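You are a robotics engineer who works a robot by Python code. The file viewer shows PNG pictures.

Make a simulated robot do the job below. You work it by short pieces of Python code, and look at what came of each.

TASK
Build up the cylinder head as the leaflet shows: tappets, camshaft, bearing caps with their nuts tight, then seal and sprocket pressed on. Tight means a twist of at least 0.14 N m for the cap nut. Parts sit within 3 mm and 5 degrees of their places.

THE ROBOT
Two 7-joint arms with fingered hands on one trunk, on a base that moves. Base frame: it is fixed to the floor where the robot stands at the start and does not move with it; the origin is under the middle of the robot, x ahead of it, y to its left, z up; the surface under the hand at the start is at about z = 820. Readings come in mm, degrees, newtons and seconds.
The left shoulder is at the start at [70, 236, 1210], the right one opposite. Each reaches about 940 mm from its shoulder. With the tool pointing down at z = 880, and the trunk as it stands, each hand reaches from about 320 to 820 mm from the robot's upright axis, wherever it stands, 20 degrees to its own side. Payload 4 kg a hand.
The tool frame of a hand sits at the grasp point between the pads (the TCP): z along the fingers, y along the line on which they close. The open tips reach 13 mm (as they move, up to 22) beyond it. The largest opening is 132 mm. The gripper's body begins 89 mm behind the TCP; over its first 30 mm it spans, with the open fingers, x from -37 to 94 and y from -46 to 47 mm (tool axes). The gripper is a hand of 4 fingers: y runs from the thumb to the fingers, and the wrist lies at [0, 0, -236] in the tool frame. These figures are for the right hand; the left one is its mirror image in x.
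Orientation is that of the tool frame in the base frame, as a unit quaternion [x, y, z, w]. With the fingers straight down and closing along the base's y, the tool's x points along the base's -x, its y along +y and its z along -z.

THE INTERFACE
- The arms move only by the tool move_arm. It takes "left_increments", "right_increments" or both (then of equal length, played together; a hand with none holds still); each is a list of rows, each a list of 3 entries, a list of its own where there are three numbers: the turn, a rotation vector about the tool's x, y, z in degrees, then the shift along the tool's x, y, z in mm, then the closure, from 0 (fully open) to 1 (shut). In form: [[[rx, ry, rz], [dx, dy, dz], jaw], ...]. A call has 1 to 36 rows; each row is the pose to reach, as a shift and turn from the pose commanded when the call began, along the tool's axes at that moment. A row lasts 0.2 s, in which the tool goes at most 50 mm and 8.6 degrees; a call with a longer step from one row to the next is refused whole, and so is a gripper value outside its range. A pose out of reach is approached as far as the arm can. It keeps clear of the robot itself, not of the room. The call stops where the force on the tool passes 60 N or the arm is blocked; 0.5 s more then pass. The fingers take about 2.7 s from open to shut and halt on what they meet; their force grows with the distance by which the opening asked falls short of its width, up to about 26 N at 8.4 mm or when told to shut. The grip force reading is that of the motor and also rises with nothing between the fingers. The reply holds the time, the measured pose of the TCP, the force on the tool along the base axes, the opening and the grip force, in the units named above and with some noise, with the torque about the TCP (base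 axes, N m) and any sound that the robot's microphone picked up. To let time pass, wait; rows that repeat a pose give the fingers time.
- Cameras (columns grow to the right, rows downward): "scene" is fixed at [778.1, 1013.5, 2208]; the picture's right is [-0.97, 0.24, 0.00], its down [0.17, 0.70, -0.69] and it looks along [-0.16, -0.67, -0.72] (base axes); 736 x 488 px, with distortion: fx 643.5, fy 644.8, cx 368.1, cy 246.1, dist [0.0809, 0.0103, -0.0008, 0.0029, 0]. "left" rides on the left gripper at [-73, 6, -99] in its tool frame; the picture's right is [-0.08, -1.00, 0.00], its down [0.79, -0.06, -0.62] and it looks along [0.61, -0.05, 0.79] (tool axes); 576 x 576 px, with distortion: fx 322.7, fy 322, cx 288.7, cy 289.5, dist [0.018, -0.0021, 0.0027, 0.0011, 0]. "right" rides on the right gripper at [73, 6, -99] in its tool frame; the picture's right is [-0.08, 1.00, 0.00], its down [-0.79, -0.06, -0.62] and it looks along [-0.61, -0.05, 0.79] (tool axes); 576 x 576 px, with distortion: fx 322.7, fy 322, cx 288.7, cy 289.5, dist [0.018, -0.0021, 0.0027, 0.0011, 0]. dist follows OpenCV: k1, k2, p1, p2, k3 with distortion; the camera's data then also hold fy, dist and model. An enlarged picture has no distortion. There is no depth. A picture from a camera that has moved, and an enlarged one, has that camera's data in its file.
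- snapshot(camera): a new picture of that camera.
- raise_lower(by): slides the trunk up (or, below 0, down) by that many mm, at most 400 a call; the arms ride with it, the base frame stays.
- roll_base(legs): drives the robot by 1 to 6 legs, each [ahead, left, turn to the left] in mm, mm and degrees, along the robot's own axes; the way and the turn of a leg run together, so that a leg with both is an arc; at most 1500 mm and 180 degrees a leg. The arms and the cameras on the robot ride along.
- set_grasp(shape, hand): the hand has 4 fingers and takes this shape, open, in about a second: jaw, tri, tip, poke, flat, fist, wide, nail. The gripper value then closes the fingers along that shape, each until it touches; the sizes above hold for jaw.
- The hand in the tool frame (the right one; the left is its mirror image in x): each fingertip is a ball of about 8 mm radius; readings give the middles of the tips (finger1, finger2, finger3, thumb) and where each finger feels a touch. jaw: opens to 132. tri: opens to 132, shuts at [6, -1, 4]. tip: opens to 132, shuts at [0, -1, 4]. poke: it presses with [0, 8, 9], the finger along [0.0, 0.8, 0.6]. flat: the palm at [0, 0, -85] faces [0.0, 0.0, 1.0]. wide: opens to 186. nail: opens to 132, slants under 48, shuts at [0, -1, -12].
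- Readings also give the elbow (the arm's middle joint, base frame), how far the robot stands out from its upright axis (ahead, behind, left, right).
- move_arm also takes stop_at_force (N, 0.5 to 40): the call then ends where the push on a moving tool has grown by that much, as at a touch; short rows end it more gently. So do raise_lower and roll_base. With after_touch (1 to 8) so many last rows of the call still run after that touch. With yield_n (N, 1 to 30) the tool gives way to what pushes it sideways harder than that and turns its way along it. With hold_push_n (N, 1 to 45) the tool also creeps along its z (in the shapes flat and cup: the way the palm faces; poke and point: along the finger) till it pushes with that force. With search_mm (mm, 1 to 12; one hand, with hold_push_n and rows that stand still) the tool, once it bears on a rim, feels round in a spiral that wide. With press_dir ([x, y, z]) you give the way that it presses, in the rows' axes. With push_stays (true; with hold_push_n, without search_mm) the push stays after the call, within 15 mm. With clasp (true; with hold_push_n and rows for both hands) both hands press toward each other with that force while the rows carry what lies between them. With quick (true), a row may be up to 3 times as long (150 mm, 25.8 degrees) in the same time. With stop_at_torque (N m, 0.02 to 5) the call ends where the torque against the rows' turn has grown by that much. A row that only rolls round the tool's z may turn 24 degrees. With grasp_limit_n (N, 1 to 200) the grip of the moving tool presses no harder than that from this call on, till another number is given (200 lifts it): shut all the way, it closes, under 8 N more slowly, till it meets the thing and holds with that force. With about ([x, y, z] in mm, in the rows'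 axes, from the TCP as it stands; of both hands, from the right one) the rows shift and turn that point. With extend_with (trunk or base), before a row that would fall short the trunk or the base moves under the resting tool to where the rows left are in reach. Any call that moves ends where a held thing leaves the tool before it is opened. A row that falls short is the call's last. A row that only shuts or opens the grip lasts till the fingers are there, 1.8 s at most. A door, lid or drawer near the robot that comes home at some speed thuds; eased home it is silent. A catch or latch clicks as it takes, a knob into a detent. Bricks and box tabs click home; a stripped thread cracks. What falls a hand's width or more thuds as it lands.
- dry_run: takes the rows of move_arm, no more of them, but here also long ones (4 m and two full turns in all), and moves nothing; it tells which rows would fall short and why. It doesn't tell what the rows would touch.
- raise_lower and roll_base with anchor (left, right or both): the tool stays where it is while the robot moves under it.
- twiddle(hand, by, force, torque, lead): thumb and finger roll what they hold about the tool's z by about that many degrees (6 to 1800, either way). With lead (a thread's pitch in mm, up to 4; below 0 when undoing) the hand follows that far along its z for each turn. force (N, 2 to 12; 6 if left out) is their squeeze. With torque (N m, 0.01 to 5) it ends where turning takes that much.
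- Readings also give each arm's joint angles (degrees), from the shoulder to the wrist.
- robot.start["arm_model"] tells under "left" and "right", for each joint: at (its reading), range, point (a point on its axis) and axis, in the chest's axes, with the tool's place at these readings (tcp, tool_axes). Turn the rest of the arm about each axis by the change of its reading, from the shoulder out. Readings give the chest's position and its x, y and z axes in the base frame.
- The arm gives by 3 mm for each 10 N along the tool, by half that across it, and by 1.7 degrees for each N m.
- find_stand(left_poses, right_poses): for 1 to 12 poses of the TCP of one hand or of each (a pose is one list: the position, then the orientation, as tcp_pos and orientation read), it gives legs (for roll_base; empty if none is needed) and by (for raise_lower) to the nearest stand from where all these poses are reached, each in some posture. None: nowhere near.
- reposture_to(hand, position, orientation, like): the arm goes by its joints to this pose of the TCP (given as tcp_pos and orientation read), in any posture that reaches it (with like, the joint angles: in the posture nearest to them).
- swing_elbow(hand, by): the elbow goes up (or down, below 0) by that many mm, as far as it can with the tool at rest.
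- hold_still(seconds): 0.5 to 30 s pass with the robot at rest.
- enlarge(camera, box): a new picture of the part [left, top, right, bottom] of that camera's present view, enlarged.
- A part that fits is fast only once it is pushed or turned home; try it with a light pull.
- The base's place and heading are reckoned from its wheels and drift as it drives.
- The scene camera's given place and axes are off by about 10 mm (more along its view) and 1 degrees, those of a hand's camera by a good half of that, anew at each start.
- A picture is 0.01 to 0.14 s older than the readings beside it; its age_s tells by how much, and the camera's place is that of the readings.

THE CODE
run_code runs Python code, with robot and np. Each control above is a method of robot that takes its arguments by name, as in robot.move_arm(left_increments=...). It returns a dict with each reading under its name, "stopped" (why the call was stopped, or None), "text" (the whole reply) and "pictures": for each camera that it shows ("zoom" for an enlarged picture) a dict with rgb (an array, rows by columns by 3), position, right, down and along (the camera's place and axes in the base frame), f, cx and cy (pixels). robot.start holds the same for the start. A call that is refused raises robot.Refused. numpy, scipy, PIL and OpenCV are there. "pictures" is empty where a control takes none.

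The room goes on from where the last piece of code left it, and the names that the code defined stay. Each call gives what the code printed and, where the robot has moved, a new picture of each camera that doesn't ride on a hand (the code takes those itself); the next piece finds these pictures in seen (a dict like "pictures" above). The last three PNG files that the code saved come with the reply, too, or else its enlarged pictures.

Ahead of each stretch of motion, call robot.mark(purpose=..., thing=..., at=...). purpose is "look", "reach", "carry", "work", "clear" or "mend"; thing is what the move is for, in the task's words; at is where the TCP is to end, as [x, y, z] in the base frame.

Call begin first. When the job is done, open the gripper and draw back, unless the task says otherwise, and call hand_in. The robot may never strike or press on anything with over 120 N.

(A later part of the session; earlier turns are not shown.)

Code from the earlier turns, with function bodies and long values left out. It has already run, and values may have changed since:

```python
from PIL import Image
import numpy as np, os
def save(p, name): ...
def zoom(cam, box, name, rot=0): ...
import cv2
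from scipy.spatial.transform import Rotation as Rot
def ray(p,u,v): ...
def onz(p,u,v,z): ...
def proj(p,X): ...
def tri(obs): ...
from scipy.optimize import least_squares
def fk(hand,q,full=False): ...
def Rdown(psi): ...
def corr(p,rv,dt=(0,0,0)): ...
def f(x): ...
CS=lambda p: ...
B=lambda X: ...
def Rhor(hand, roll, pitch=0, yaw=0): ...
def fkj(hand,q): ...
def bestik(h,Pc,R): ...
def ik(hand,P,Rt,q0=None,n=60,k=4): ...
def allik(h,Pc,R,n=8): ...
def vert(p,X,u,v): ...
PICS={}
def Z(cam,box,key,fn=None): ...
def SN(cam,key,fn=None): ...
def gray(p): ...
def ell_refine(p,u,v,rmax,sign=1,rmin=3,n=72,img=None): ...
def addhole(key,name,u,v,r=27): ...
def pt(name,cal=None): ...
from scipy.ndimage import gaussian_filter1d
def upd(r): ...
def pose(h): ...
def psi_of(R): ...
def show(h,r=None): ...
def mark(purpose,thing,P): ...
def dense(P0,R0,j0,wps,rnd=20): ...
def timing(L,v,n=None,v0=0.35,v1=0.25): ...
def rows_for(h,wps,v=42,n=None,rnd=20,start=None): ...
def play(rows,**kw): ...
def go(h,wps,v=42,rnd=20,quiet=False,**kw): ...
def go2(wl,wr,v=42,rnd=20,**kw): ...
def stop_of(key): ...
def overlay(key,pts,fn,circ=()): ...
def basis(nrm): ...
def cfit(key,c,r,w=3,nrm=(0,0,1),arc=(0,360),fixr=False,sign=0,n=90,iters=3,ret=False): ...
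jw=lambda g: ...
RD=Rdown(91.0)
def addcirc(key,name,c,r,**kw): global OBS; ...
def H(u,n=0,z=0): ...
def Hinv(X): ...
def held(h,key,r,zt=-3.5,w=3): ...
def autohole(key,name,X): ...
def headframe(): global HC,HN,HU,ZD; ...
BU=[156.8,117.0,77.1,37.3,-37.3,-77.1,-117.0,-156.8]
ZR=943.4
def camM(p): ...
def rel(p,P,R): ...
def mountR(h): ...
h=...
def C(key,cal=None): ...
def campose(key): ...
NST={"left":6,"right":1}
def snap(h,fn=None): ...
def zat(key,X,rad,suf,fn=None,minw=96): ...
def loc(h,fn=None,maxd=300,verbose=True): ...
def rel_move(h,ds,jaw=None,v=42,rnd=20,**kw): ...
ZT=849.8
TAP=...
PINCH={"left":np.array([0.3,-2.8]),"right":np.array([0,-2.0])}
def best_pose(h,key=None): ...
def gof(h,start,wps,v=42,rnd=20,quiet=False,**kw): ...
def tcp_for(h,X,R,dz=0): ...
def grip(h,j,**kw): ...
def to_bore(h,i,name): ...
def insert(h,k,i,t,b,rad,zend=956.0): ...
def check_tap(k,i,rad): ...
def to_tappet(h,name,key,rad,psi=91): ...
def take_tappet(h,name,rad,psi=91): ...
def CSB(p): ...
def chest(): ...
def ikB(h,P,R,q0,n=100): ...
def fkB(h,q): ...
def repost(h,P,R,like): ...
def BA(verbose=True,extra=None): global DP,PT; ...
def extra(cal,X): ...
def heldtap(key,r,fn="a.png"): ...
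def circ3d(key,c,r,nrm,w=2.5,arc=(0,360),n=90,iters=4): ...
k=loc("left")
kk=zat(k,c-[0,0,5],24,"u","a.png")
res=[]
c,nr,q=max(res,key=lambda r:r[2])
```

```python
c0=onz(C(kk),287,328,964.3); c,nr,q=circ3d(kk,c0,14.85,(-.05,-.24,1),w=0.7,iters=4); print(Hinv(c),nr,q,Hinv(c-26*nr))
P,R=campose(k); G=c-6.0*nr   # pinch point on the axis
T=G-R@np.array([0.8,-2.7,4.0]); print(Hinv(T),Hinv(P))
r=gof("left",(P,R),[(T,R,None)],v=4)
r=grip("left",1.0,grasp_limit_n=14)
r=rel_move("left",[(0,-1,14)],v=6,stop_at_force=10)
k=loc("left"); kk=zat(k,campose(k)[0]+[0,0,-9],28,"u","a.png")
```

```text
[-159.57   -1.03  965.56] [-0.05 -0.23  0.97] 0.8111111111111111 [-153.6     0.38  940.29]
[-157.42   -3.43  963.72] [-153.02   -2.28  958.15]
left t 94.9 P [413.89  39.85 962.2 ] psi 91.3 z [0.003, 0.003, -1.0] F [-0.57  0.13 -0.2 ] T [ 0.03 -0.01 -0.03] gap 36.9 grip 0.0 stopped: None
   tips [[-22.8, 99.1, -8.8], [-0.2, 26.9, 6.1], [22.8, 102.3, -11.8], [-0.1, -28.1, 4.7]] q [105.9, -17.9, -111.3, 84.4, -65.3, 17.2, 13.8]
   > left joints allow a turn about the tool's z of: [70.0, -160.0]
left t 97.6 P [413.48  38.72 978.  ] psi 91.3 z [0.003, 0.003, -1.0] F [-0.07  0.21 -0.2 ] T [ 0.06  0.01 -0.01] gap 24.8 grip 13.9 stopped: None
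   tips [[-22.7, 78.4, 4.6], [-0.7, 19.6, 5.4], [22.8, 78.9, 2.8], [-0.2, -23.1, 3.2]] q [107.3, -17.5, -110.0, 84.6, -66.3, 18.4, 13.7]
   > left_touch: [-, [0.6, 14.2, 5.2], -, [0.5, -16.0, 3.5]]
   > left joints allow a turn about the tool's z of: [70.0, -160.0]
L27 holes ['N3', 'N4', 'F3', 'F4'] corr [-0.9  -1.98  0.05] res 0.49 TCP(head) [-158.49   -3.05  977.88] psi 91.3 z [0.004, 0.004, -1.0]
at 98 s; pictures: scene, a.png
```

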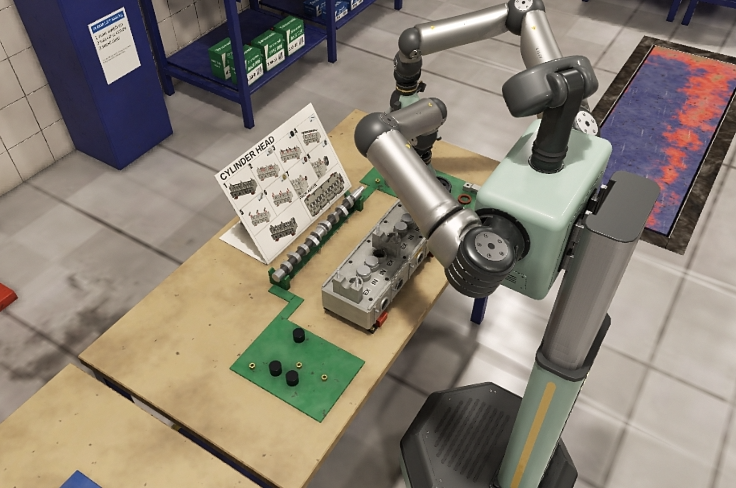

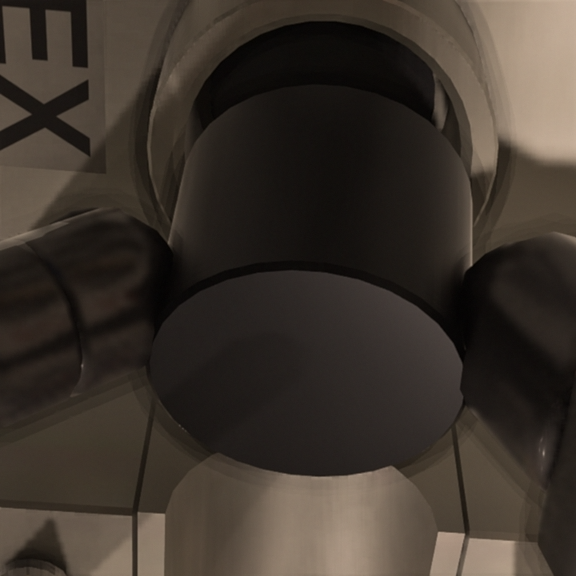

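```python
def edge_fit(key,model,x0,ws=(12,7,4,3),prior=None,ret=False):
    """model(x)-> list of (Nx3 polyline); searches along image normals"""
    p=C(key); im=np.sqrt(cv2.GaussianBlur(np.asarray(PICS[key]["rgb"]).astype(np.float32),(0,0),1.0)+4); x=np.array(x0,float); Hh,W=im.shape[:2]
    def pr(x): return [proj(p,L) for L in model(x)]
    for w in ws:
        U=pr(x); Ns=[]
        for L in U:
            T=np.gradient(L,axis=0); T/=np.linalg.norm(T,axis=1,keepdims=True)+1e-9; Ns.append(np.c_[-T[:,1],T[:,0]])
        U=np.concatenate(U); Ns=np.concatenate(Ns); s=np.arange(-w,w+.01,.25)
        xs=(U[:,0:1]+Ns[:,0:1]*s).astype(np.float32); ys=(U[:,1:2]+Ns[:,1:2]*s).astype(np.float32)
        ok=(xs.min(1)>1)&(ys.min(1)>1)&(xs.max(1)<W-2)&(ys.max(1)<Hh-2)
        g=np.linalg.norm(np.gradient(gaussian_filter1d(cv2.remap(im,xs,ys,cv2.INTER_LINEAR),2,axis=1),axis=1),axis=2)
        g=g*np.exp(-.5*(s/(w*1.0))**2); j=g.argmax(1); E=U+Ns*s[j][:,None]; ok&=(j>0)&(j<len(s)-1)
        def f(x):
            e=((np.concatenate(pr(x))-E)*Ns).sum(1)[ok]
            return np.r_[e,prior(x)] if prior else e
        r=least_squares(f,x,loss="cauchy",f_scale=1.0,x_scale="jac"); x=r.x
    return x,(np.abs(r.fun[:ok.sum()])<1.2).sum()/len(U)
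def draw(key,lines,fn,gamma=1):
    p=C(key); im=np.asarray(PICS[key]["rgb"]).astype(np.float32); im=(255*(im/255)**gamma).astype(np.uint8).copy()
    for L in lines:
        for u,v in proj(p,L):
            if abs(u)<2000 and abs(v)<2000: cv2.circle(im,(int(round(u)),int(round(v))),1,(0,255,255),-1)
    Image.fromarray(im).save(fn)
def circle(c,r,nrm,a0=0,a1=360,n=60,ref=None):
    nrm,a,b=basis(nrm)
    if ref is not None:
        a=ref-(ref@nrm)*nrm; a/=np.linalg.norm(a); b=np.cross(nrm,a)
    t=np.radians(np.linspace(a0,a1,n)); return np.array(c)+r*(np.outer(np.cos(t),a)+np.outer(np.sin(t),b))
def tapmodel(key,r,ch=0.6):
    o=C(key)["position"]
    def m(x):
        c=x[:3]; nr=np.array([x[3],x[4],1.]); nr/=np.linalg.norm(nr); d=o-c
        return [circle(c,r-ch,nr,-75,75,30,d),circle(c,r-ch,nr,115,245,30,d),circle(c-(26-ch)*nr,r,nr,-65,65,40,d)]
    return m
def tapfit(key,c0,r,n0=(0,0),fn=None,ws=(12,7,4,3)):
    m=tapmodel(key,r); x,q=edge_fit(key,m,np.r_[c0,n0],ws=ws); nr=np.array([x[3],x[4],1.]); nr/=np.linalg.norm(nr)
    P,R=campose(stop_of(key))
    print("top",Hinv(x[:3]),"bottom",Hinv(x[:3]-26*nr),"tilt",np.degrees(x[3:]),"q %.2f"%q,"tool",R.T@(x[:3]-P))
    if fn: draw(key,m(x),fn,0.7)
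    return x[:3],nr,q
tapfit("L22t",H(-159.9,.46,979.6),15.5,fn="b.png",ws=(6,4,3))
tapfit("L18t",H(113.7,3.5,978.85),17.5,ws=(6,4,3))
c,nr,q=tapfit(kk,onz(C(kk),307,372,979.5),15.5,(0,-.2),"a.png")
```

```text
top [-158.56    0.39  981.51] bottom [-158.54    0.42  955.51] tilt [-0.07 -0.04] q 0.96 tool [ 0.02 -2.67 -3.69]
top [114.68   3.23 980.1 ] bottom [115.03   3.12 954.11] tilt [ 0.25 -0.76] q 0.98 tool [ 0.92 -2.81 -2.76]
top [-160.74   -0.56  980.67] bottom [-154.03    0.24  955.57] tilt [ -1.57 -15.34] q 0.62 tool [ 2.26 -2.49 -2.8 ]
at 98 s; pictures: b.png, a.png
```

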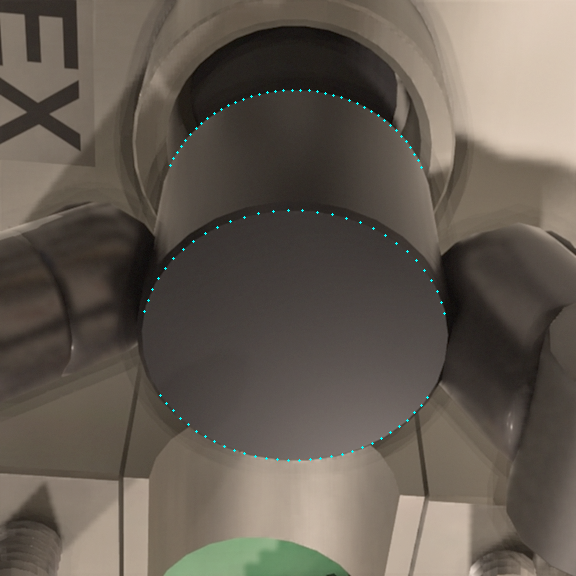

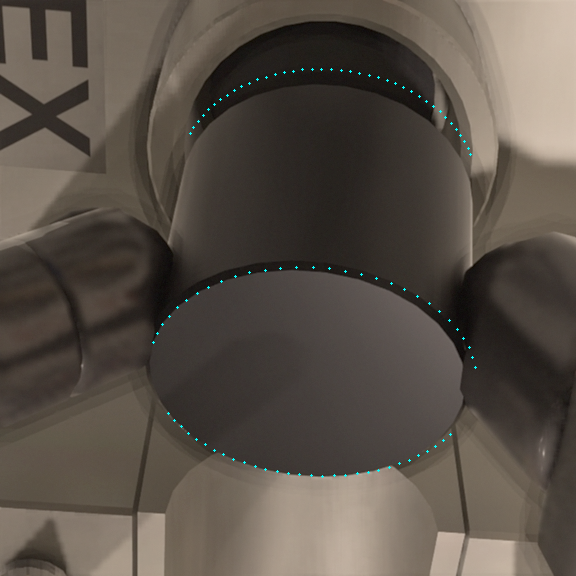

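```python
def tapfit(key,c0,r,n0s=((0,0),),fn=None,ws=(10,6,4,3),dzs=(0,)):
    m=tapmodel(key,r); o=C(key)["position"]; out=[]
    for n0 in n0s:
        for dz in dzs:
            c1=c0+(o-c0)*dz/(o-c0)[2]; out.append(edge_fit(key,m,np.r_[c1,n0],ws=ws))
    x,q=max(out,key=lambda t:t[1]); nr=np.array([x[3],x[4],1.]); nr/=np.linalg.norm(nr)
    P,R=campose(stop_of(key))
    print("top",Hinv(x[:3]),"bottom",Hinv(x[:3]-26*nr),"tilt",np.degrees(np.arctan(x[3:])),"q %.2f"%q,"tool",R.T@(x[:3]-P))
    if fn: draw(key,m(x),fn,0.7)
    return x[:3],nr,q
c,nr,q=tapfit(kk,onz(C(kk),307,369,979.5),15.5,[(0,-.14),(0,-.18),(-.03,-.2)],"a.png",dzs=(-1.5,0,1.5))
```

```text
top [-159.42   -0.67  981.21] bottom [-154.24   -0.16  955.74] tilt [ -0.96 -11.52] q 0.78 tool [ 0.93 -2.39 -3.33]
at 98 s; pictures: a.png
```

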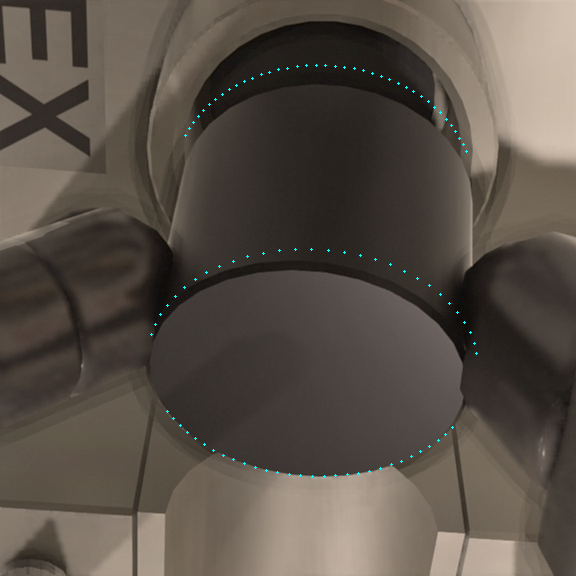

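```python
def manual_fit(key,model_full,pts,x0):
    p=C(key)
    def f(x):
        Ls=[proj(p,L) for L in model_full(x)]; e=[]
        for i,u,v in pts:
            L=Ls[i]; j=np.clip(np.argmin(np.hypot(L[:,0]-u,L[:,1]-v)),1,len(L)-2); T=L[j+1]-L[j-1]; T/=np.linalg.norm(T)
            e.append(T[0]*(v-L[j,1])-T[1]*(u-L[j,0]))
        return np.array(e)
    s=least_squares(f,x0,x_scale="jac"); return s.x,s.fun
def mf(x):
    nr=np.array([x[3],x[4],1.]); nr/=np.linalg.norm(nr); return [circle(x[:3],14.9,nr,n=360),circle(x[:3]-25.4*nr,15.5,nr,n=360)]
x,e=manual_fit(kk,mf,[(0,300,270),(0,151,365),(0,318,476),(0,200,293),(0,420,306),(0,182,428),(0,452,430),(1,322,85),(1,205,128),(1,445,128)],np.r_[H(-160,-.5,979),0,-.2]); print(Hinv(x[:3]),x[3:],e)
c,nr,q=tapfit(kk,x[:3],15.5,[x[3:]],"a.png",ws=(4,3))
```

```text
[-162.83   -0.67  978.19] [-0.05 -0.25] [ 0.34  0.79 -1.81  0.01  0.4   0.83  0.71 -3.39  1.06  1.91]
top [-163.44   -0.91  977.16] bottom [-157.26    0.49  951.95] tilt [ -2.93 -13.83] q 0.96 tool [ 4.97 -2.11  0.7 ]
at 98 s; pictures: a.png
```

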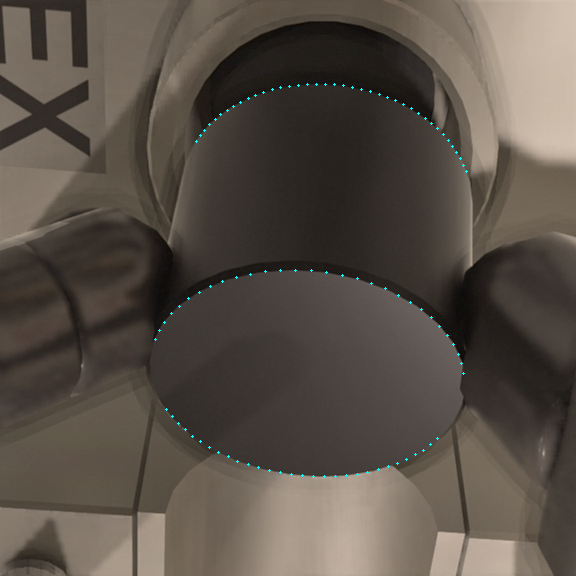

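```python
def align_rot(a,b):
    a=np.array(a,float)/np.linalg.norm(a); b=np.array(b,float)/np.linalg.norm(b); v=np.cross(a,b); s=np.linalg.norm(v)
    return Rot.from_rotvec(v/s*np.arctan2(s,a@b)).as_matrix() if s>1e-9 else np.eye(3)
P,R=campose(k); Q=align_rot(nr,[0,0,1]); R2=Q@R; ct=R.T@(c-P); nt=R.T@nr
T=H(BU[7],0,ZR+26+4.5)-R2@ct
rows=rows_for("left",[(T,R2,1)],v=25,start=(P,R)); print(robot.dry_run(left_increments=rows)["text"])
r=play({"left":rows}); show("left",r)
k=loc("left","l.png"); P,R=campose(k); kk=zat(k,P+R@ct-[0,0,10],28,"u")
c,nr,q=tapfit(kk,P+R@ct,15.5,[(R@nt)[:2]],"a.png",ws=(4,3))
```

```text
every row is in reach
left fingertips at the last pose, as now bent (base frame): [[281.0, -195.0, 967.0], [307.0, -253.0, 968.0], [250.0, -227.0, 979.0], [337.0, -282.0, 968.0]]
left t 99.1 P [414.93  45.95 971.8 ] psi 91.0 z [-0.047, -0.235, -0.971] F [ 0.02 -1.13 -0.5 ] T [0.04 0.01 0.04] gap 24.8 grip 14.1 stopped: None
   tips [[-22.7, 78.4, 4.6], [-0.7, 19.6, 5.4], [22.8, 78.9, 2.8], [-0.2, -23.1, 3.2]] q [102.2, -3.5, -107.6, 95.7, -56.3, 10.5, 12.4]
   > left_touch: [-, [1.2, 13.8, 4.9], -, [1.7, -15.5, 4.1]]
   > left joints allow a turn about the tool's z of: [190.0, -170.0]
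L28 holes ['N4', 'F3', 'F4'] corr [-0.5   0.31  0.6 ] res 0.39 TCP(head) [-151.91   -2.4   972.7 ] psi 91.0 z [-0.049, -0.237, -0.97]
top [-156.87   -0.25  973.11] bottom [-156.9    -0.32  947.11] tilt [0.15 0.05] q 0.98 tool [ 4.95 -2.12  0.65]
at 99 s; pictures: scene, l.png, a.png
```

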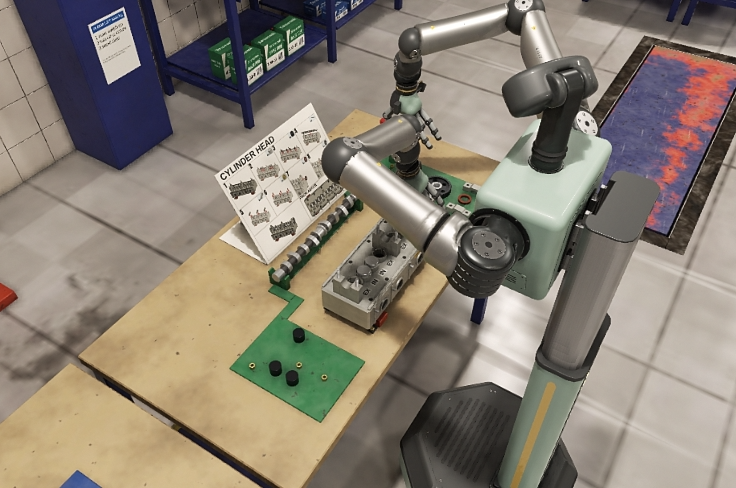

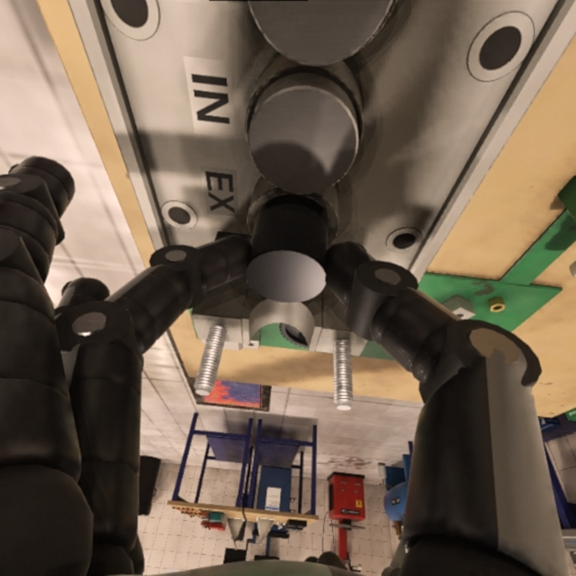

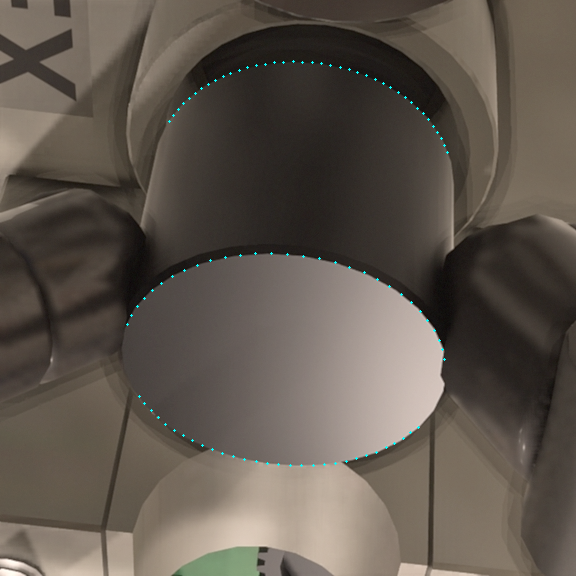

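```python
mark("carry","black tappet",P-[0,0,15])
r=rel_move("left",[(0.2,-0.1,-14.5)],v=3.5,stop_at_force=5)
k=loc("left"); P,R=campose(k); kk=zat(k,P+R@ct-[0,0,10],28,"u","a.png")
c,nr,q=circ3d(kk,P+R@ct,14.9,(0,0,1),w=1); print(Hinv(c),nr,q)
```

```text
left t 101.0 P [414.46  44.6  957.2 ] psi 91.0 z [-0.047, -0.235, -0.971] F [ 0.43 -0.7  -0.4 ] T [-0.    0.01 -0.01] gap 24.9 grip 14.1 stopped: None
   tips [[-22.7, 78.4, 4.6], [-0.7, 19.6, 5.4], [22.8, 78.9, 2.8], [-0.2, -23.1, 3.2]] q [100.7, -3.9, -108.7, 95.0, -55.5, 9.3, 11.7]
   > left_touch: [-, [1.7, 14.0, 5.3], -, [1.9, -15.7, 3.5]]
   > left joints allow a turn about the tool's z of: [190.0, -170.0]
L29 holes ['N3', 'N4', 'F3', 'F4'] corr [-0.64 -1.61  0.16] res 0.71 TCP(head) [-152.23   -2.45  958.4 ] psi 91.1 z [-0.048, -0.237, -0.97]
[-156.72   -0.23  959.29] [0.   0.01 1.  ] 0.8888888888888888
at 101 s; pictures: scene, a.png
```

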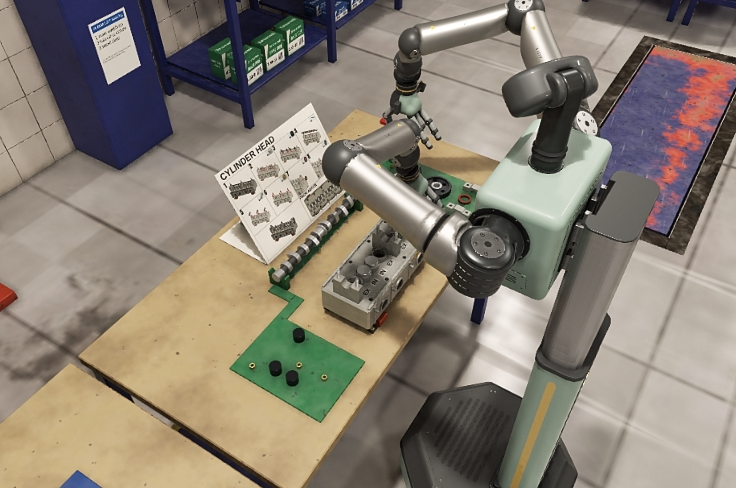

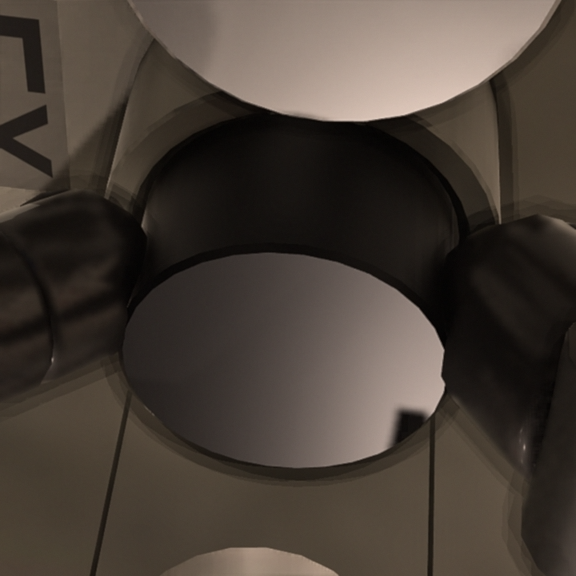

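```python
mark("clear","black tappet",P+[0,0,85])
grip("left",jw(42))
k=loc("left"); kk=zat(k,H(BU[7],0,950),28,"u","a.png")
c,nr,q=circ3d(kk,H(BU[7],0,951.5),14.9,(0,0,1),w=1); print(Hinv(c),nr,q)
```

```text
L30 holes ['N3', 'N4', 'F3'] corr [-0.5  -1.52  0.19] res 0.48 TCP(head) [-151.79   -2.4   958.53] psi 91.0 z [-0.048, -0.237, -0.97]
[-157.34   -0.13  951.68] [ 0. -0.  1.] 0.8444444444444444
at 103 s; pictures: scene, a.png
```

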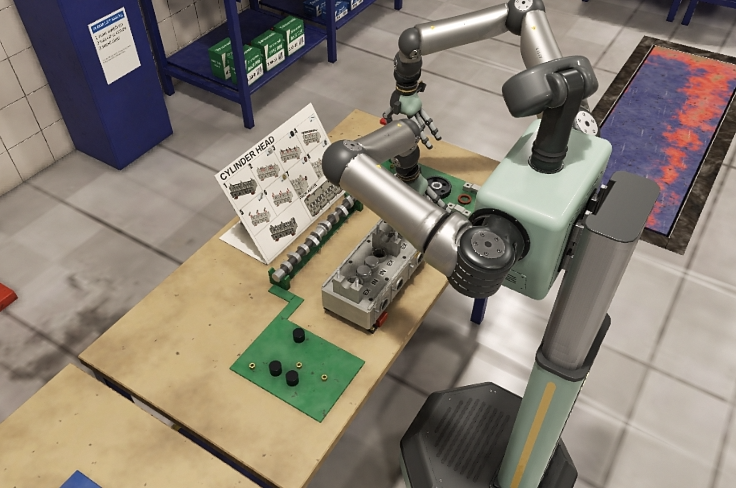

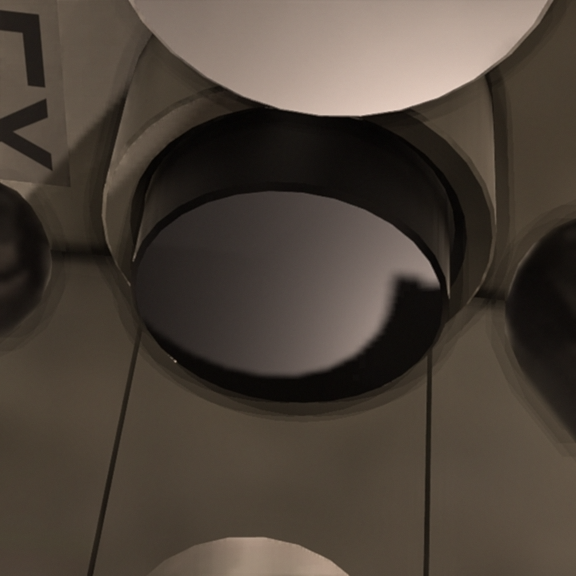

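```python
def inhand(k,rad,x0=None,fn="a.png",dzs=(-1,1)):
    h=PICS[k]["cam"]; P,R=campose(k); kk=zat(k,P+R@[0,-2,7],28,"u")
    if x0 is None:
        t=cfit(kk,P+R@np.r_[PINCH[h],-2.5],rad-.3,w=3.5,nrm=-R[:,2])[0]; n0=(-R[:,2])[:2]
    else: t=P+R@x0[0]; n0=(R@x0[1])[:2]; dzs=(0,)
    c,nr,q=tapfit(kk,t,rad,[n0],fn,ws=(7,5,4,3) if x0 is None else (5,4,3),dzs=dzs)
    return (R.T@(c-P),R.T@nr),q
to_tappet("left","b4",k,15.5); take_tappet("left","b4",15.5)
k=snap("left"); IH,q=inhand(k,15.5,fn="b.png")
to_bore("left",4,"b4")
k=loc("left","l.png"); IH2,q=inhand(k,15.5,IH)
```

```text
b4 [419.18 623.22 849.8 ] 15.41 0.74
left t 110.9 P [415.88 622.32 847.5 ] psi 91.2 z [-0.001, -0.004, -1.0] F [ 0.21 -0.07 -0.7 ] T [ 0.06  0.01 -0.02] gap 26.6 grip 11.7 stopped: None
   tips [[-22.8, 92.9, -3.9], [-0.3, 20.9, 4.9], [22.5, 90.3, -2.3], [0.5, -21.7, 3.1]] q [96.9, 69.6, -125.4, 107.6, -61.3, -6.1, -53.6]
   > left_touch: [-, [0.2, 16.2, 4.9], -, [0.8, -14.5, 3.1]]
   > left joints allow a turn about the tool's z of: [120.0, -230.0]
top [426.38  11.22 852.49] bottom [426.28  11.47 826.49] tilt [-0.55  0.2 ] q 0.88 tool [ 0.65 -1.11 -3.23]
left t 115.6 P [412.31 161.26 975.1 ] psi 90.8 z [-0.001, 0.003, -1.0] F [ 0.07 -0.07 -0.2 ] T [-0.    0.04  0.02] gap 26.1 grip 12.2 stopped: None
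   tips [[-23.4, 78.1, 3.6], [-0.7, 20.0, 5.2], [23.1, 89.1, -1.3], [0.5, -21.7, 3.1]] q [109.3, 1.4, -112.3, 106.6, -64.0, 12.4, 14.4]
   > left_touch: [-, [1.4, 14.8, 5.0], -, [1.0, -15.7, 2.8]]
   > left joints allow a turn about the tool's z of: [200.0, -160.0]
L33 holes ['N4', 'F4'] corr [-0.02 -0.08  0.11] res 0.28 TCP(head) [-36.68  -2.46 975.63] psi 90.9 z [-0.001, 0.004, -1.0]
top [-37.6   -1.02 978.94] bottom [-37.52  -0.77 952.94] tilt [-0.55 -0.18] q 0.97 tool [ 0.9  -1.43 -3.32]
at 116 s; pictures: scene, b.png, l.png, a.png
```

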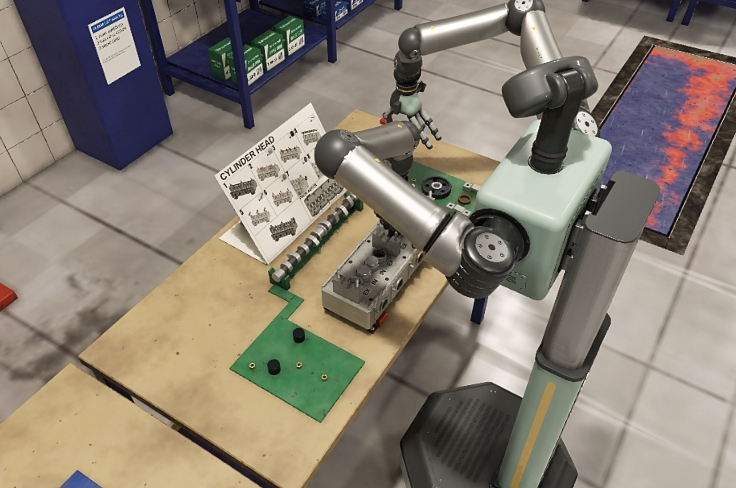

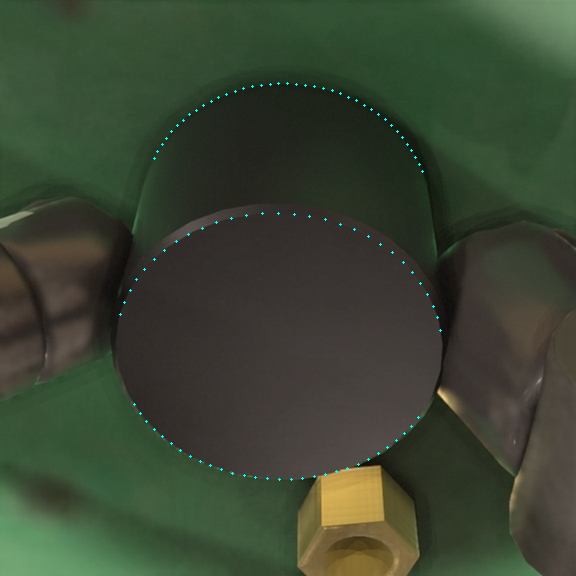

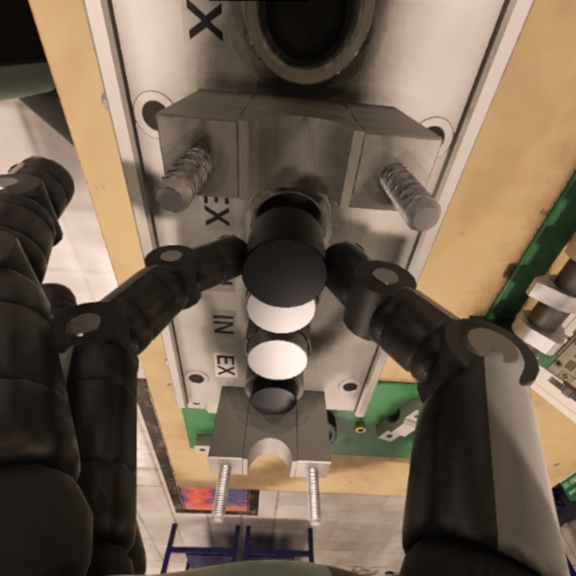

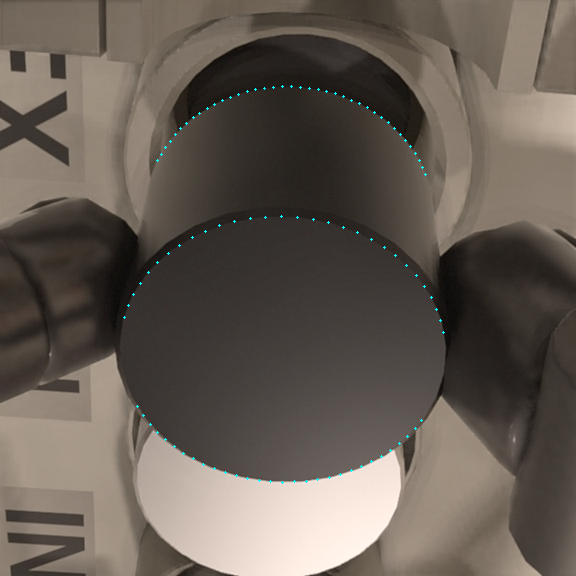

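```python
def borefit(key,i,fn=None,a=75):
    o=C(key)["position"]
    def m(x):
        c=H(BU[i],0,ZR)+np.r_[x,0]; d=o-c
        return [circle(c,19.9,(0,0,1),-a,a,40,d),circle(c-[0,0,2.0],15.9,(0,0,1),-50,50,30,d)]
    x,q=edge_fit(key,m,[0,0],ws=(8,5,3)); print("bore offset",x,q)
    if fn: draw(key,m(x),fn,0.7)
    return x
borefit("L22t",7,"b.png"); borefit("L28u",7); borefit(k+"u",4,"a.png");
```

```text
bore offset [ 0.14 -0.64] 0.6857142857142857
bore offset [ 0.13 -0.65] 0.7142857142857143
bore offset [0.03 0.1 ] 0.7571428571428571
at 116 s; pictures: b.png, a.png
```

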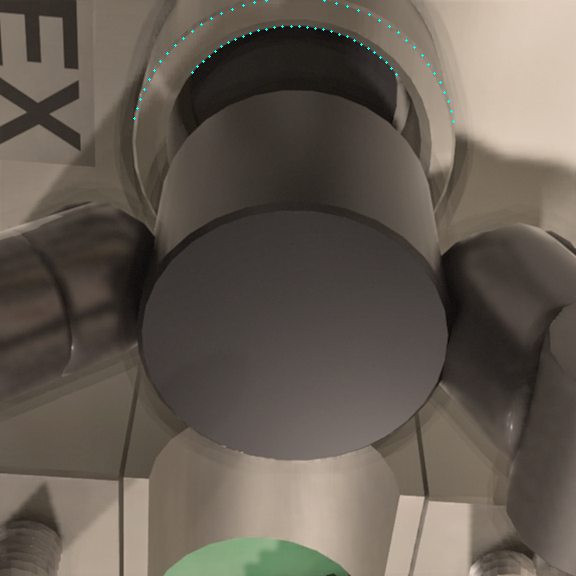

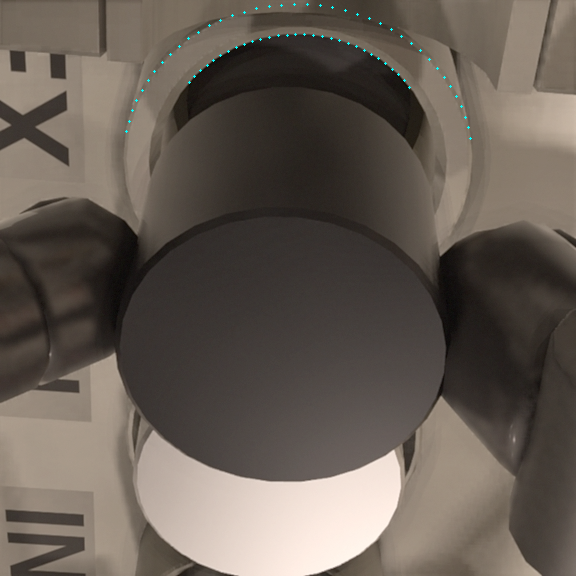

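```python
BU=[157.25,117.2,77.2,37.2,-37.2,-77.2,-117.2,-157.25]
def insert2(h,k,i,IH,rad,usebore=True):
    for stage in range(3):
        P,R=campose(k); c=P+R@IH[0]; nr=R@IH[1]; b=c-26*nr
        off=np.zeros(3)
        if usebore: off[:2]=borefit(k+"u",i)+[-.1,0.15]
        d=H(BU[i])+0.6*off-(0.75*b+0.25*c); d[2]=0; e=np.linalg.norm(d); gap=b[2]-ZR; print("err",d,"gap %.1f"%gap)
        if e<0.55 or (stage>0 and e<0.9) or stage==2:
            r=gof(h,(P,R),[(P+d+[0,0,-min(gap-1,3)],R,1),(P+d+[0,0,960.0-c[2]],R,1)],v=4.5,rnd=1.5,stop_at_force=4,quiet=True); break
        gof(h,(P,R),[(P+d+[0,0,-(gap-3.5)],R,1)],v=5,quiet=True)
        k=loc(h); IH,q=inhand(k,rad,IH)
    k=loc(h); P,R=campose(k); kk=zat(k,P+R@IH[0]-[0,0,8],28,"u","a.png")
    c,nr,q=circ3d(kk,P+R@IH[0],rad-.6,(0,0,1),w=1); print("top",Hinv(c),nr,q); show(h)
    if c[2]<962.5 and np.hypot(nr[0],nr[1])<0.04:
        mark("clear","black tappet",P+[0,0,85]); grip(h,jw(2*rad+11))
        k=loc(h,verbose=False); kk=zat(k,H(BU[i],0,950),28,"u","a.png")
        c,nr,q=circ3d(kk,H(BU[i],0,951.5),rad-.6,(0,0,1),w=1); print("seated",Hinv(c),nr,q)
    else: print("NOT IN")
    return k
k=insert2("left",k,4,IH2,15.5)
```

```text
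bore offset [ 0.04 -0.  ] 0.7571428571428571
err [0.79 0.44 0.  ] gap 9.5
L34 holes ['N4', 'F4'] corr [-0.72 -0.17 -0.15] res 0.37 TCP(head) [-36.49  -1.7  970.87] psi 90.9 z [-0.002, 0.005, -1.0]
top [-37.42  -0.25 974.15] bottom [-37.31  -0.01 948.15] tilt [-0.52 -0.26] q 0.95 tool [ 0.91 -1.44 -3.28]
bore offset [0.14 0.05] 0.6857142857142857
err [0.1  0.26 0.  ] gap 4.8
L35 holes ['N4', 'F4'] corr [-0.11 -0.13  0.53] res 0.19 TCP(head) [-36.11  -1.18 957.06] psi 90.8 z [-0.001, 0.004, -1.0]
top [-36.85   0.26 960.68] [-0.02 -0.    1.  ] 0.8222222222222222
left t 118.0 P [414.29 161.43 957.8 ] psi 90.8 z [-0.002, 0.005, -1.0] F [-0.28 -0.43  2.5 ] T [-0.04  0.04 -0.03] gap 26.2 grip 11.9 stopped: None
   tips [[-23.4, 78.1, 3.6], [-0.7, 20.0, 5.2], [23.1, 89.1, -1.3], [0.5, -21.7, 3.1]] q [107.3, 0.9, -113.8, 105.6, -63.2, 10.5, 13.8]
seated [-34.69  -0.32 954.75] [-0.  0.  1.] 0.8444444444444444
at 120 s; pictures: scene, a.png
```

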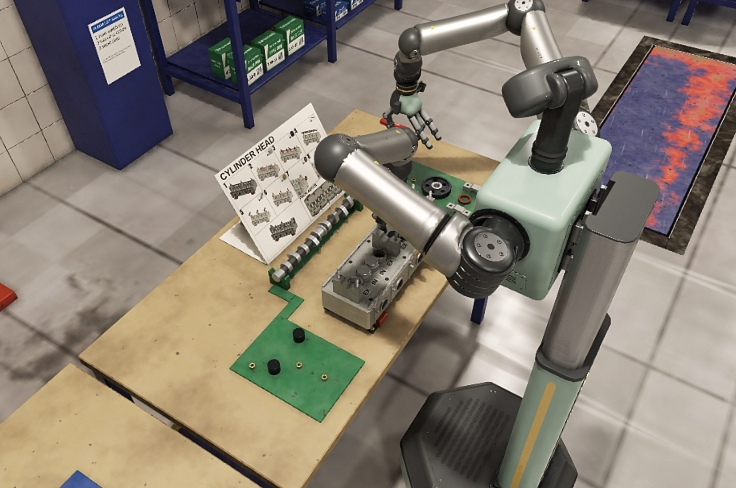

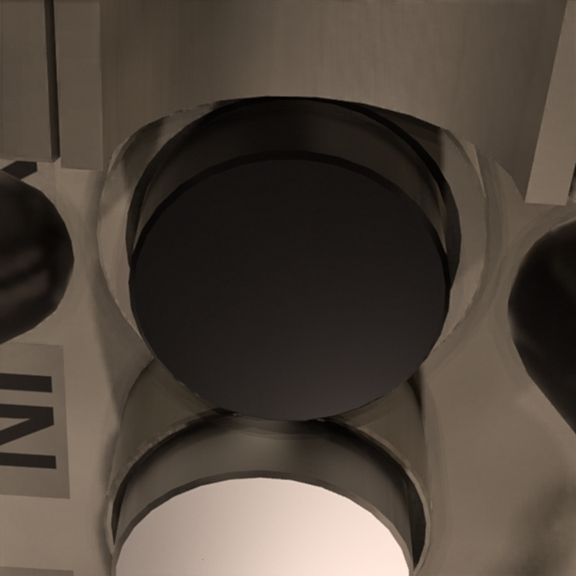

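```python
to_tappet("left","b1",k,15.5); take_tappet("left","b1",15.5)
k=snap("left"); IH,q=inhand(k,15.5,fn="b.png")
to_bore("left",3,"b1")
k=loc("left","l.png"); IH2,q=inhand(k,15.5,IH)
```

```text
b1 [483.6  512.18 849.8 ] 15.21 0.61
left t 126.8 P [481.16 512.4  847.9 ] psi 91.3 z [0.003, 0.001, -1.0] F [0.85 0.15 0.6 ] T [0.04 0.01 0.  ] gap 26.0 grip 11.6 stopped: None
   tips [[-22.4, 91.4, -3.6], [0.1, 20.1, 5.4], [22.9, 94.6, -4.6], [-0.1, -23.6, 2.8]] q [93.9, 49.8, -121.6, 102.6, -61.2, -3.7, -38.2]
   > left_touch: [-, [-0.3, 15.0, 5.1], -, [0.8, -16.6, 4.0]]
   > left joints allow a turn about the tool's z of: [140.0, -220.0]
top [314.58  73.82 850.44] bottom [314.51  73.93 824.44] tilt [-0.23  0.16] q 0.88 tool [ 0.19 -1.78 -2.37]
left t 131.0 P [411.01 234.71 977.7 ] psi 90.8 z [-0.007, -0.006, -1.0] F [ 0.34  0.64 -0.8 ] T [ 0.   -0.01 -0.01] gap 25.6 grip 11.8 stopped: None
   tips [[-23.2, 78.6, 4.3], [0.1, 20.1, 5.4], [23.2, 76.9, 4.1], [-0.1, -23.6, 2.8]] q [109.8, 13.9, -113.3, 116.4, -64.9, 9.4, 10.9]
   > left_touch: [-, [-0.4, 14.7, 5.0], -, [-0.6, -15.5, 3.2]]
   > left joints allow a turn about the tool's z of: [190.0, -160.0]
L39 holes ['N1', 'F1'] corr [-0.22  0.24 -0.58] res 0.30 TCP(head) [ 37.38  -3.11 979.  ] psi 90.9 z [-0.007, -0.004, -1.0]
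top [ 37.26  -1.31 981.74] bottom [ 37.09  -1.18 955.74] tilt [-0.3   0.37] q 0.92 tool [ 0.13 -1.78 -2.75]
at 131 s; pictures: scene, b.png, l.png, a.png
```

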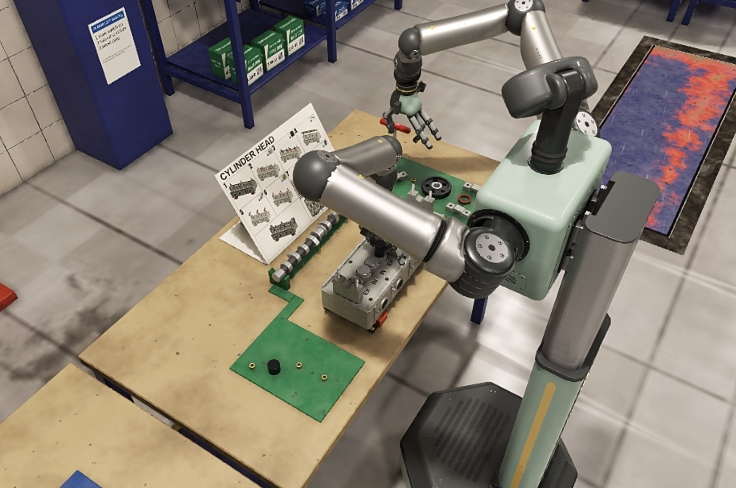

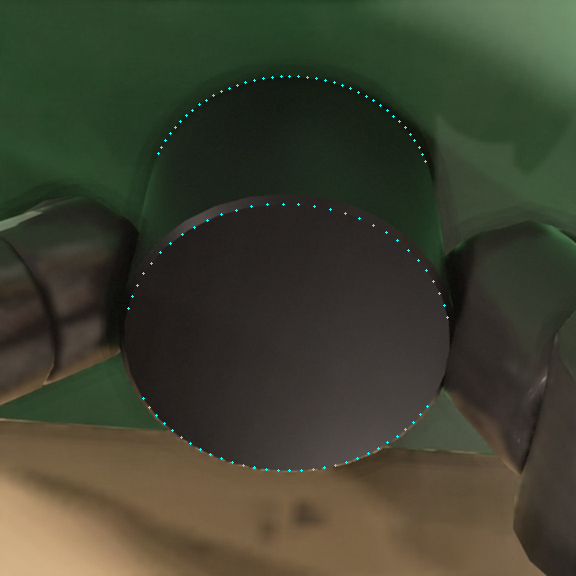

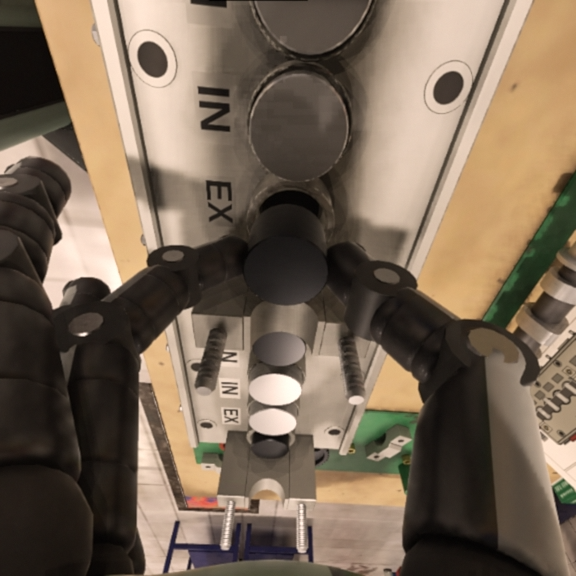

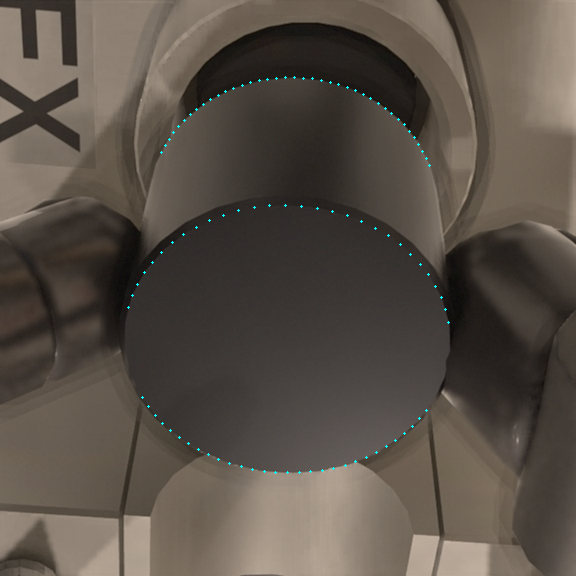

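```python
k=insert2("left",k,3,IH2,15.5)
```

```text
bore offset [ 0.02 -0.5 ] 0.7
err [ 1.17 -0.12  0.  ] gap 12.3
L40 holes ['N1', 'F1'] corr [-0.35 -0.32  0.48] res 0.28 TCP(head) [ 38.36  -2.02 970.07] psi 90.8 z [-0.007, -0.005, -1.0]
top [ 38.31  -0.24 972.93] bottom [ 38.12  -0.13 946.93] tilt [-0.26  0.43] q 0.94 tool [ 0.06 -1.76 -2.88]
bore offset [ 0.01 -0.36] 0.8
err [ 0.12 -1.09  0.  ] gap 3.5
L41 holes ['N1', 'F1'] corr [-0.98 -0.33 -0.3 ] res 0.31 TCP(head) [ 36.6   -1.87 970.44] psi 90.9 z [-0.006, -0.005, -1.0]
top [ 36.56  -0.1  973.35] bottom [ 36.33   0.03 947.35] tilt [-0.29  0.49] q 0.94 tool [ 0.05 -1.75 -2.92]
bore offset [-0.03 -0.44] 0.7285714285714285
err [-0.09  0.63  0.  ] gap 3.9
L42 holes ['N1', 'F1'] corr [ 0.37 -1.05  0.88] res 0.36 TCP(head) [ 37.23  -1.78 957.4 ] psi 90.9 z [-0.006, -0.004, -1.0]
top [ 37.44  -0.01 960.65] [ 0.01 -0.    1.  ] 0.8
left t 134.3 P [412.63 234.95 957.2 ] psi 90.8 z [-0.007, -0.006, -1.0] F [ 0.28 -0.14 -0.3 ] T [ 0.01 -0.02 -0.04] gap 25.6 grip 12.3 stopped: None
   tips [[-23.2, 78.6, 4.3], [0.1, 20.1, 5.4], [23.2, 76.9, 4.1], [-0.1, -23.6, 2.8]] q [107.3, 13.2, -114.8, 115.2, -63.9, 6.9, 10.0]
seated [ 39.65   0.04 954.57] [ 0.01 -0.01  1.  ] 0.8444444444444444
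at 136 s; pictures: scene, a.png
```

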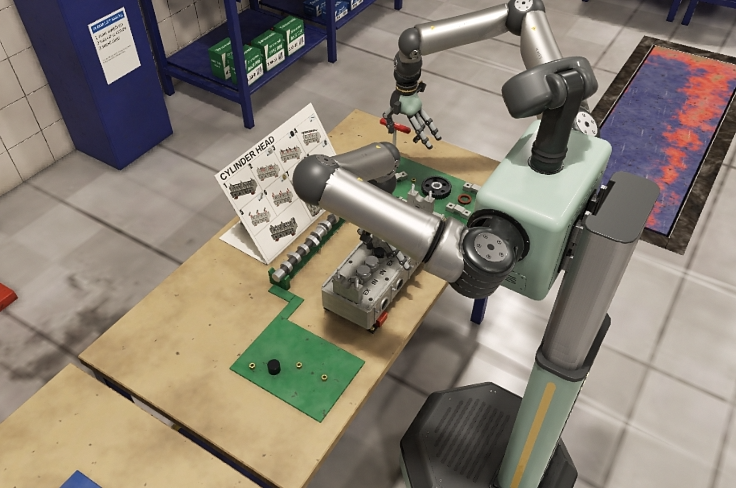

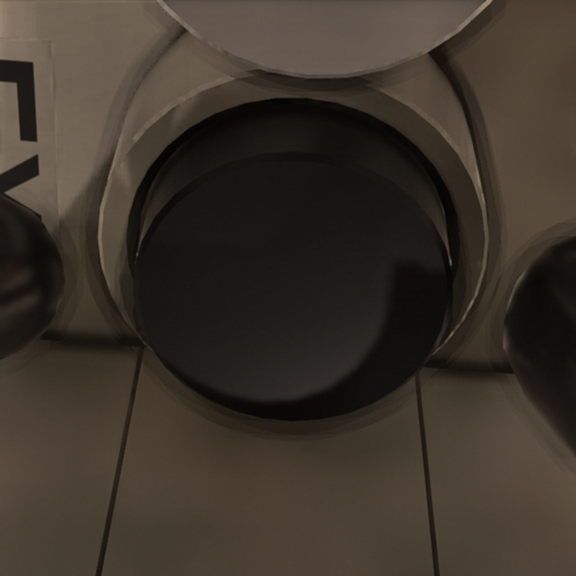

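```python
PINCH["left"]=np.array([0.3,-2.0])
to_tappet("left","b3",k,15.5); take_tappet("left","b3",15.5)
k=snap("left"); IH,q=inhand(k,15.5,fn="b.png")
h="left"; P,R=pose(h); T=tcp_for(h,H(BU[0],0,0),RD,ZR+23+10)
mark("carry","black tappet",T-[0,0,20])
gof(h,(P,R),[(P+[0,0,60],RD,1),((440,470,1045),RD,1),((T[0],T[1]+22,1052),RD,1),(T+[0,0,35],RD,1),(T,RD,1)],rnd=30)
k=loc("left","l.png"); IH2,q=inhand(k,15.5,IH)
```

```text
b3 [473.63 627.47 849.8 ] 15.08 0.22
Traceback (most recent call last):
  File "code73", line 3, in <module>
    to_tappet("left","b3",k,15.5); take_tappet("left","b3",15.5)
                                   ~~~~~~~~~~~^^^^^^^^^^^^^^^^^^
  File "code41", line 9, in take_tappet
    assert abs(r_-rad)<0.7 and q>0.45
           ^^^^^^^^^^^^^^^^^^^^^^^^^^
AssertionError
at 140 s; pictures: scene, 412_zoom.png
```

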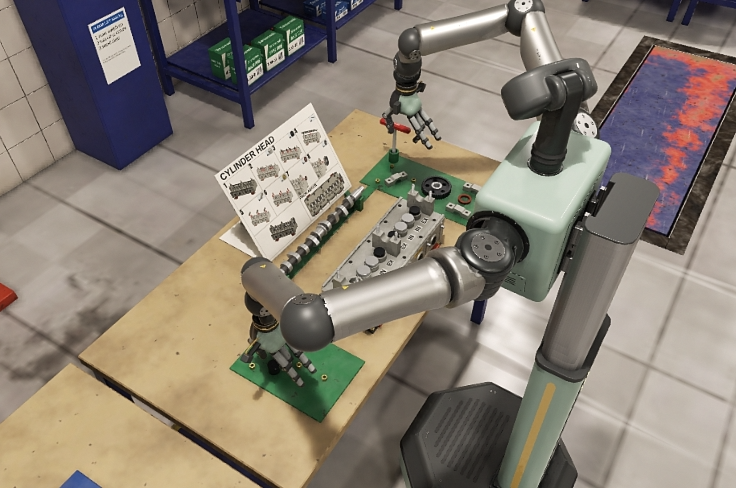

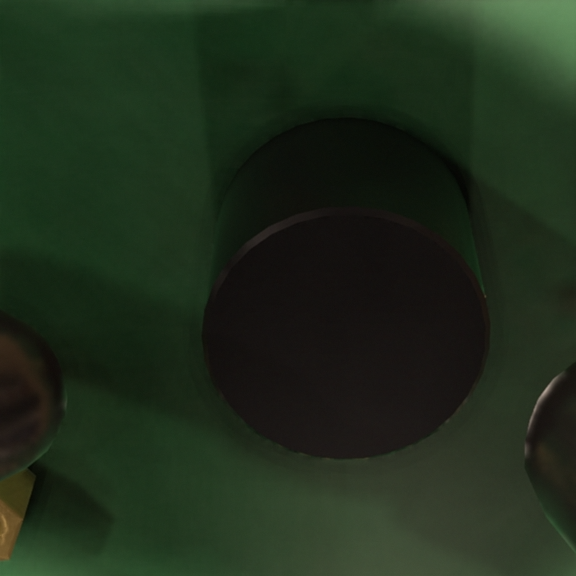

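```python
kk="L%dt"%NST["left"]; TAP["b3"]=onz(C(kk),346,331,ZT); print(TAP["b3"])
take_tappet("left","b3",15.5)
k=snap("left"); IH,q=inhand(k,15.5,fn="b.png")
h="left"; P,R=pose(h); T=tcp_for(h,H(BU[0],0,0),RD,ZR+23+10)
mark("carry","black tappet",T-[0,0,20])
gof(h,(P,R),[(P+[0,0,60],RD,1),((440,470,1045),RD,1),((T[0],T[1]+22,1052),RD,1),(T+[0,0,35],RD,1),(T,RD,1)],rnd=30)
k=loc("left","l.png"); IH2,q=inhand(k,15.5,IH)
```

```text
[478.6  621.85 849.8 ]
b3 [478.68 620.6  849.8 ] 15.63 0.74
left t 142.8 P [475.64 622.57 846.4 ] psi 90.9 z [-0.002, 0.001, -1.0] F [ 0.5  -0.06  0.6 ] T [0.   0.   0.01] gap 26.7 grip 11.5 stopped: None
   tips [[-22.6, 92.9, -4.5], [-0.4, 21.1, 4.7], [22.4, 93.7, -5.3], [-0.5, -21.9, 2.8]] q [94.4, 61.4, -122.3, 96.3, -61.3, -1.1, -55.6]
   > left_touch: [-, [-0.7, 15.4, 4.9], -, [-0.9, -16.1, 2.9]]
   > left joints allow a turn about the tool's z of: [120.0, -230.0]
top [424.93  68.35 851.72] bottom [424.79  68.37 825.72] tilt [-0.03  0.31] q 0.89 tool [-0.76 -1.44 -4.04]
left t 146.6 P [411.36 354.23 977.8 ] psi 91.1 z [0.002, -0.001, -1.0] F [ 0.28 -0.14 -0.2 ] T [-0.01 -0.02 -0.01] gap 26.5 grip 12.8 stopped: None
   tips [[-23.2, 77.8, 4.1], [-0.3, 20.4, 5.0], [23.0, 86.0, 0.1], [-0.5, -21.9, 2.8]] q [111.6, 33.4, -118.1, 126.0, -66.9, 5.2, 0.0]
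   > left_touch: [-, [-0.2, 15.0, 5.3], -, [-1.4, -16.2, 2.7]]
   > left joints allow a turn about the tool's z of: [170.0, -170.0]
L47 holes ['N2', 'F2'] corr [ 0.83  0.02 -0.37] res 0.42 TCP(head) [157.6   -1.14 977.19] psi 91.4 z [0.0, -0.001, -1.0]
top [158.02   0.34 981.03] bottom [157.9    0.44 955.03] tilt [-0.21  0.26] q 0.99 tool [-0.41 -1.48 -3.84]
at 147 s; pictures: scene, b.png, l.png, a.png
```

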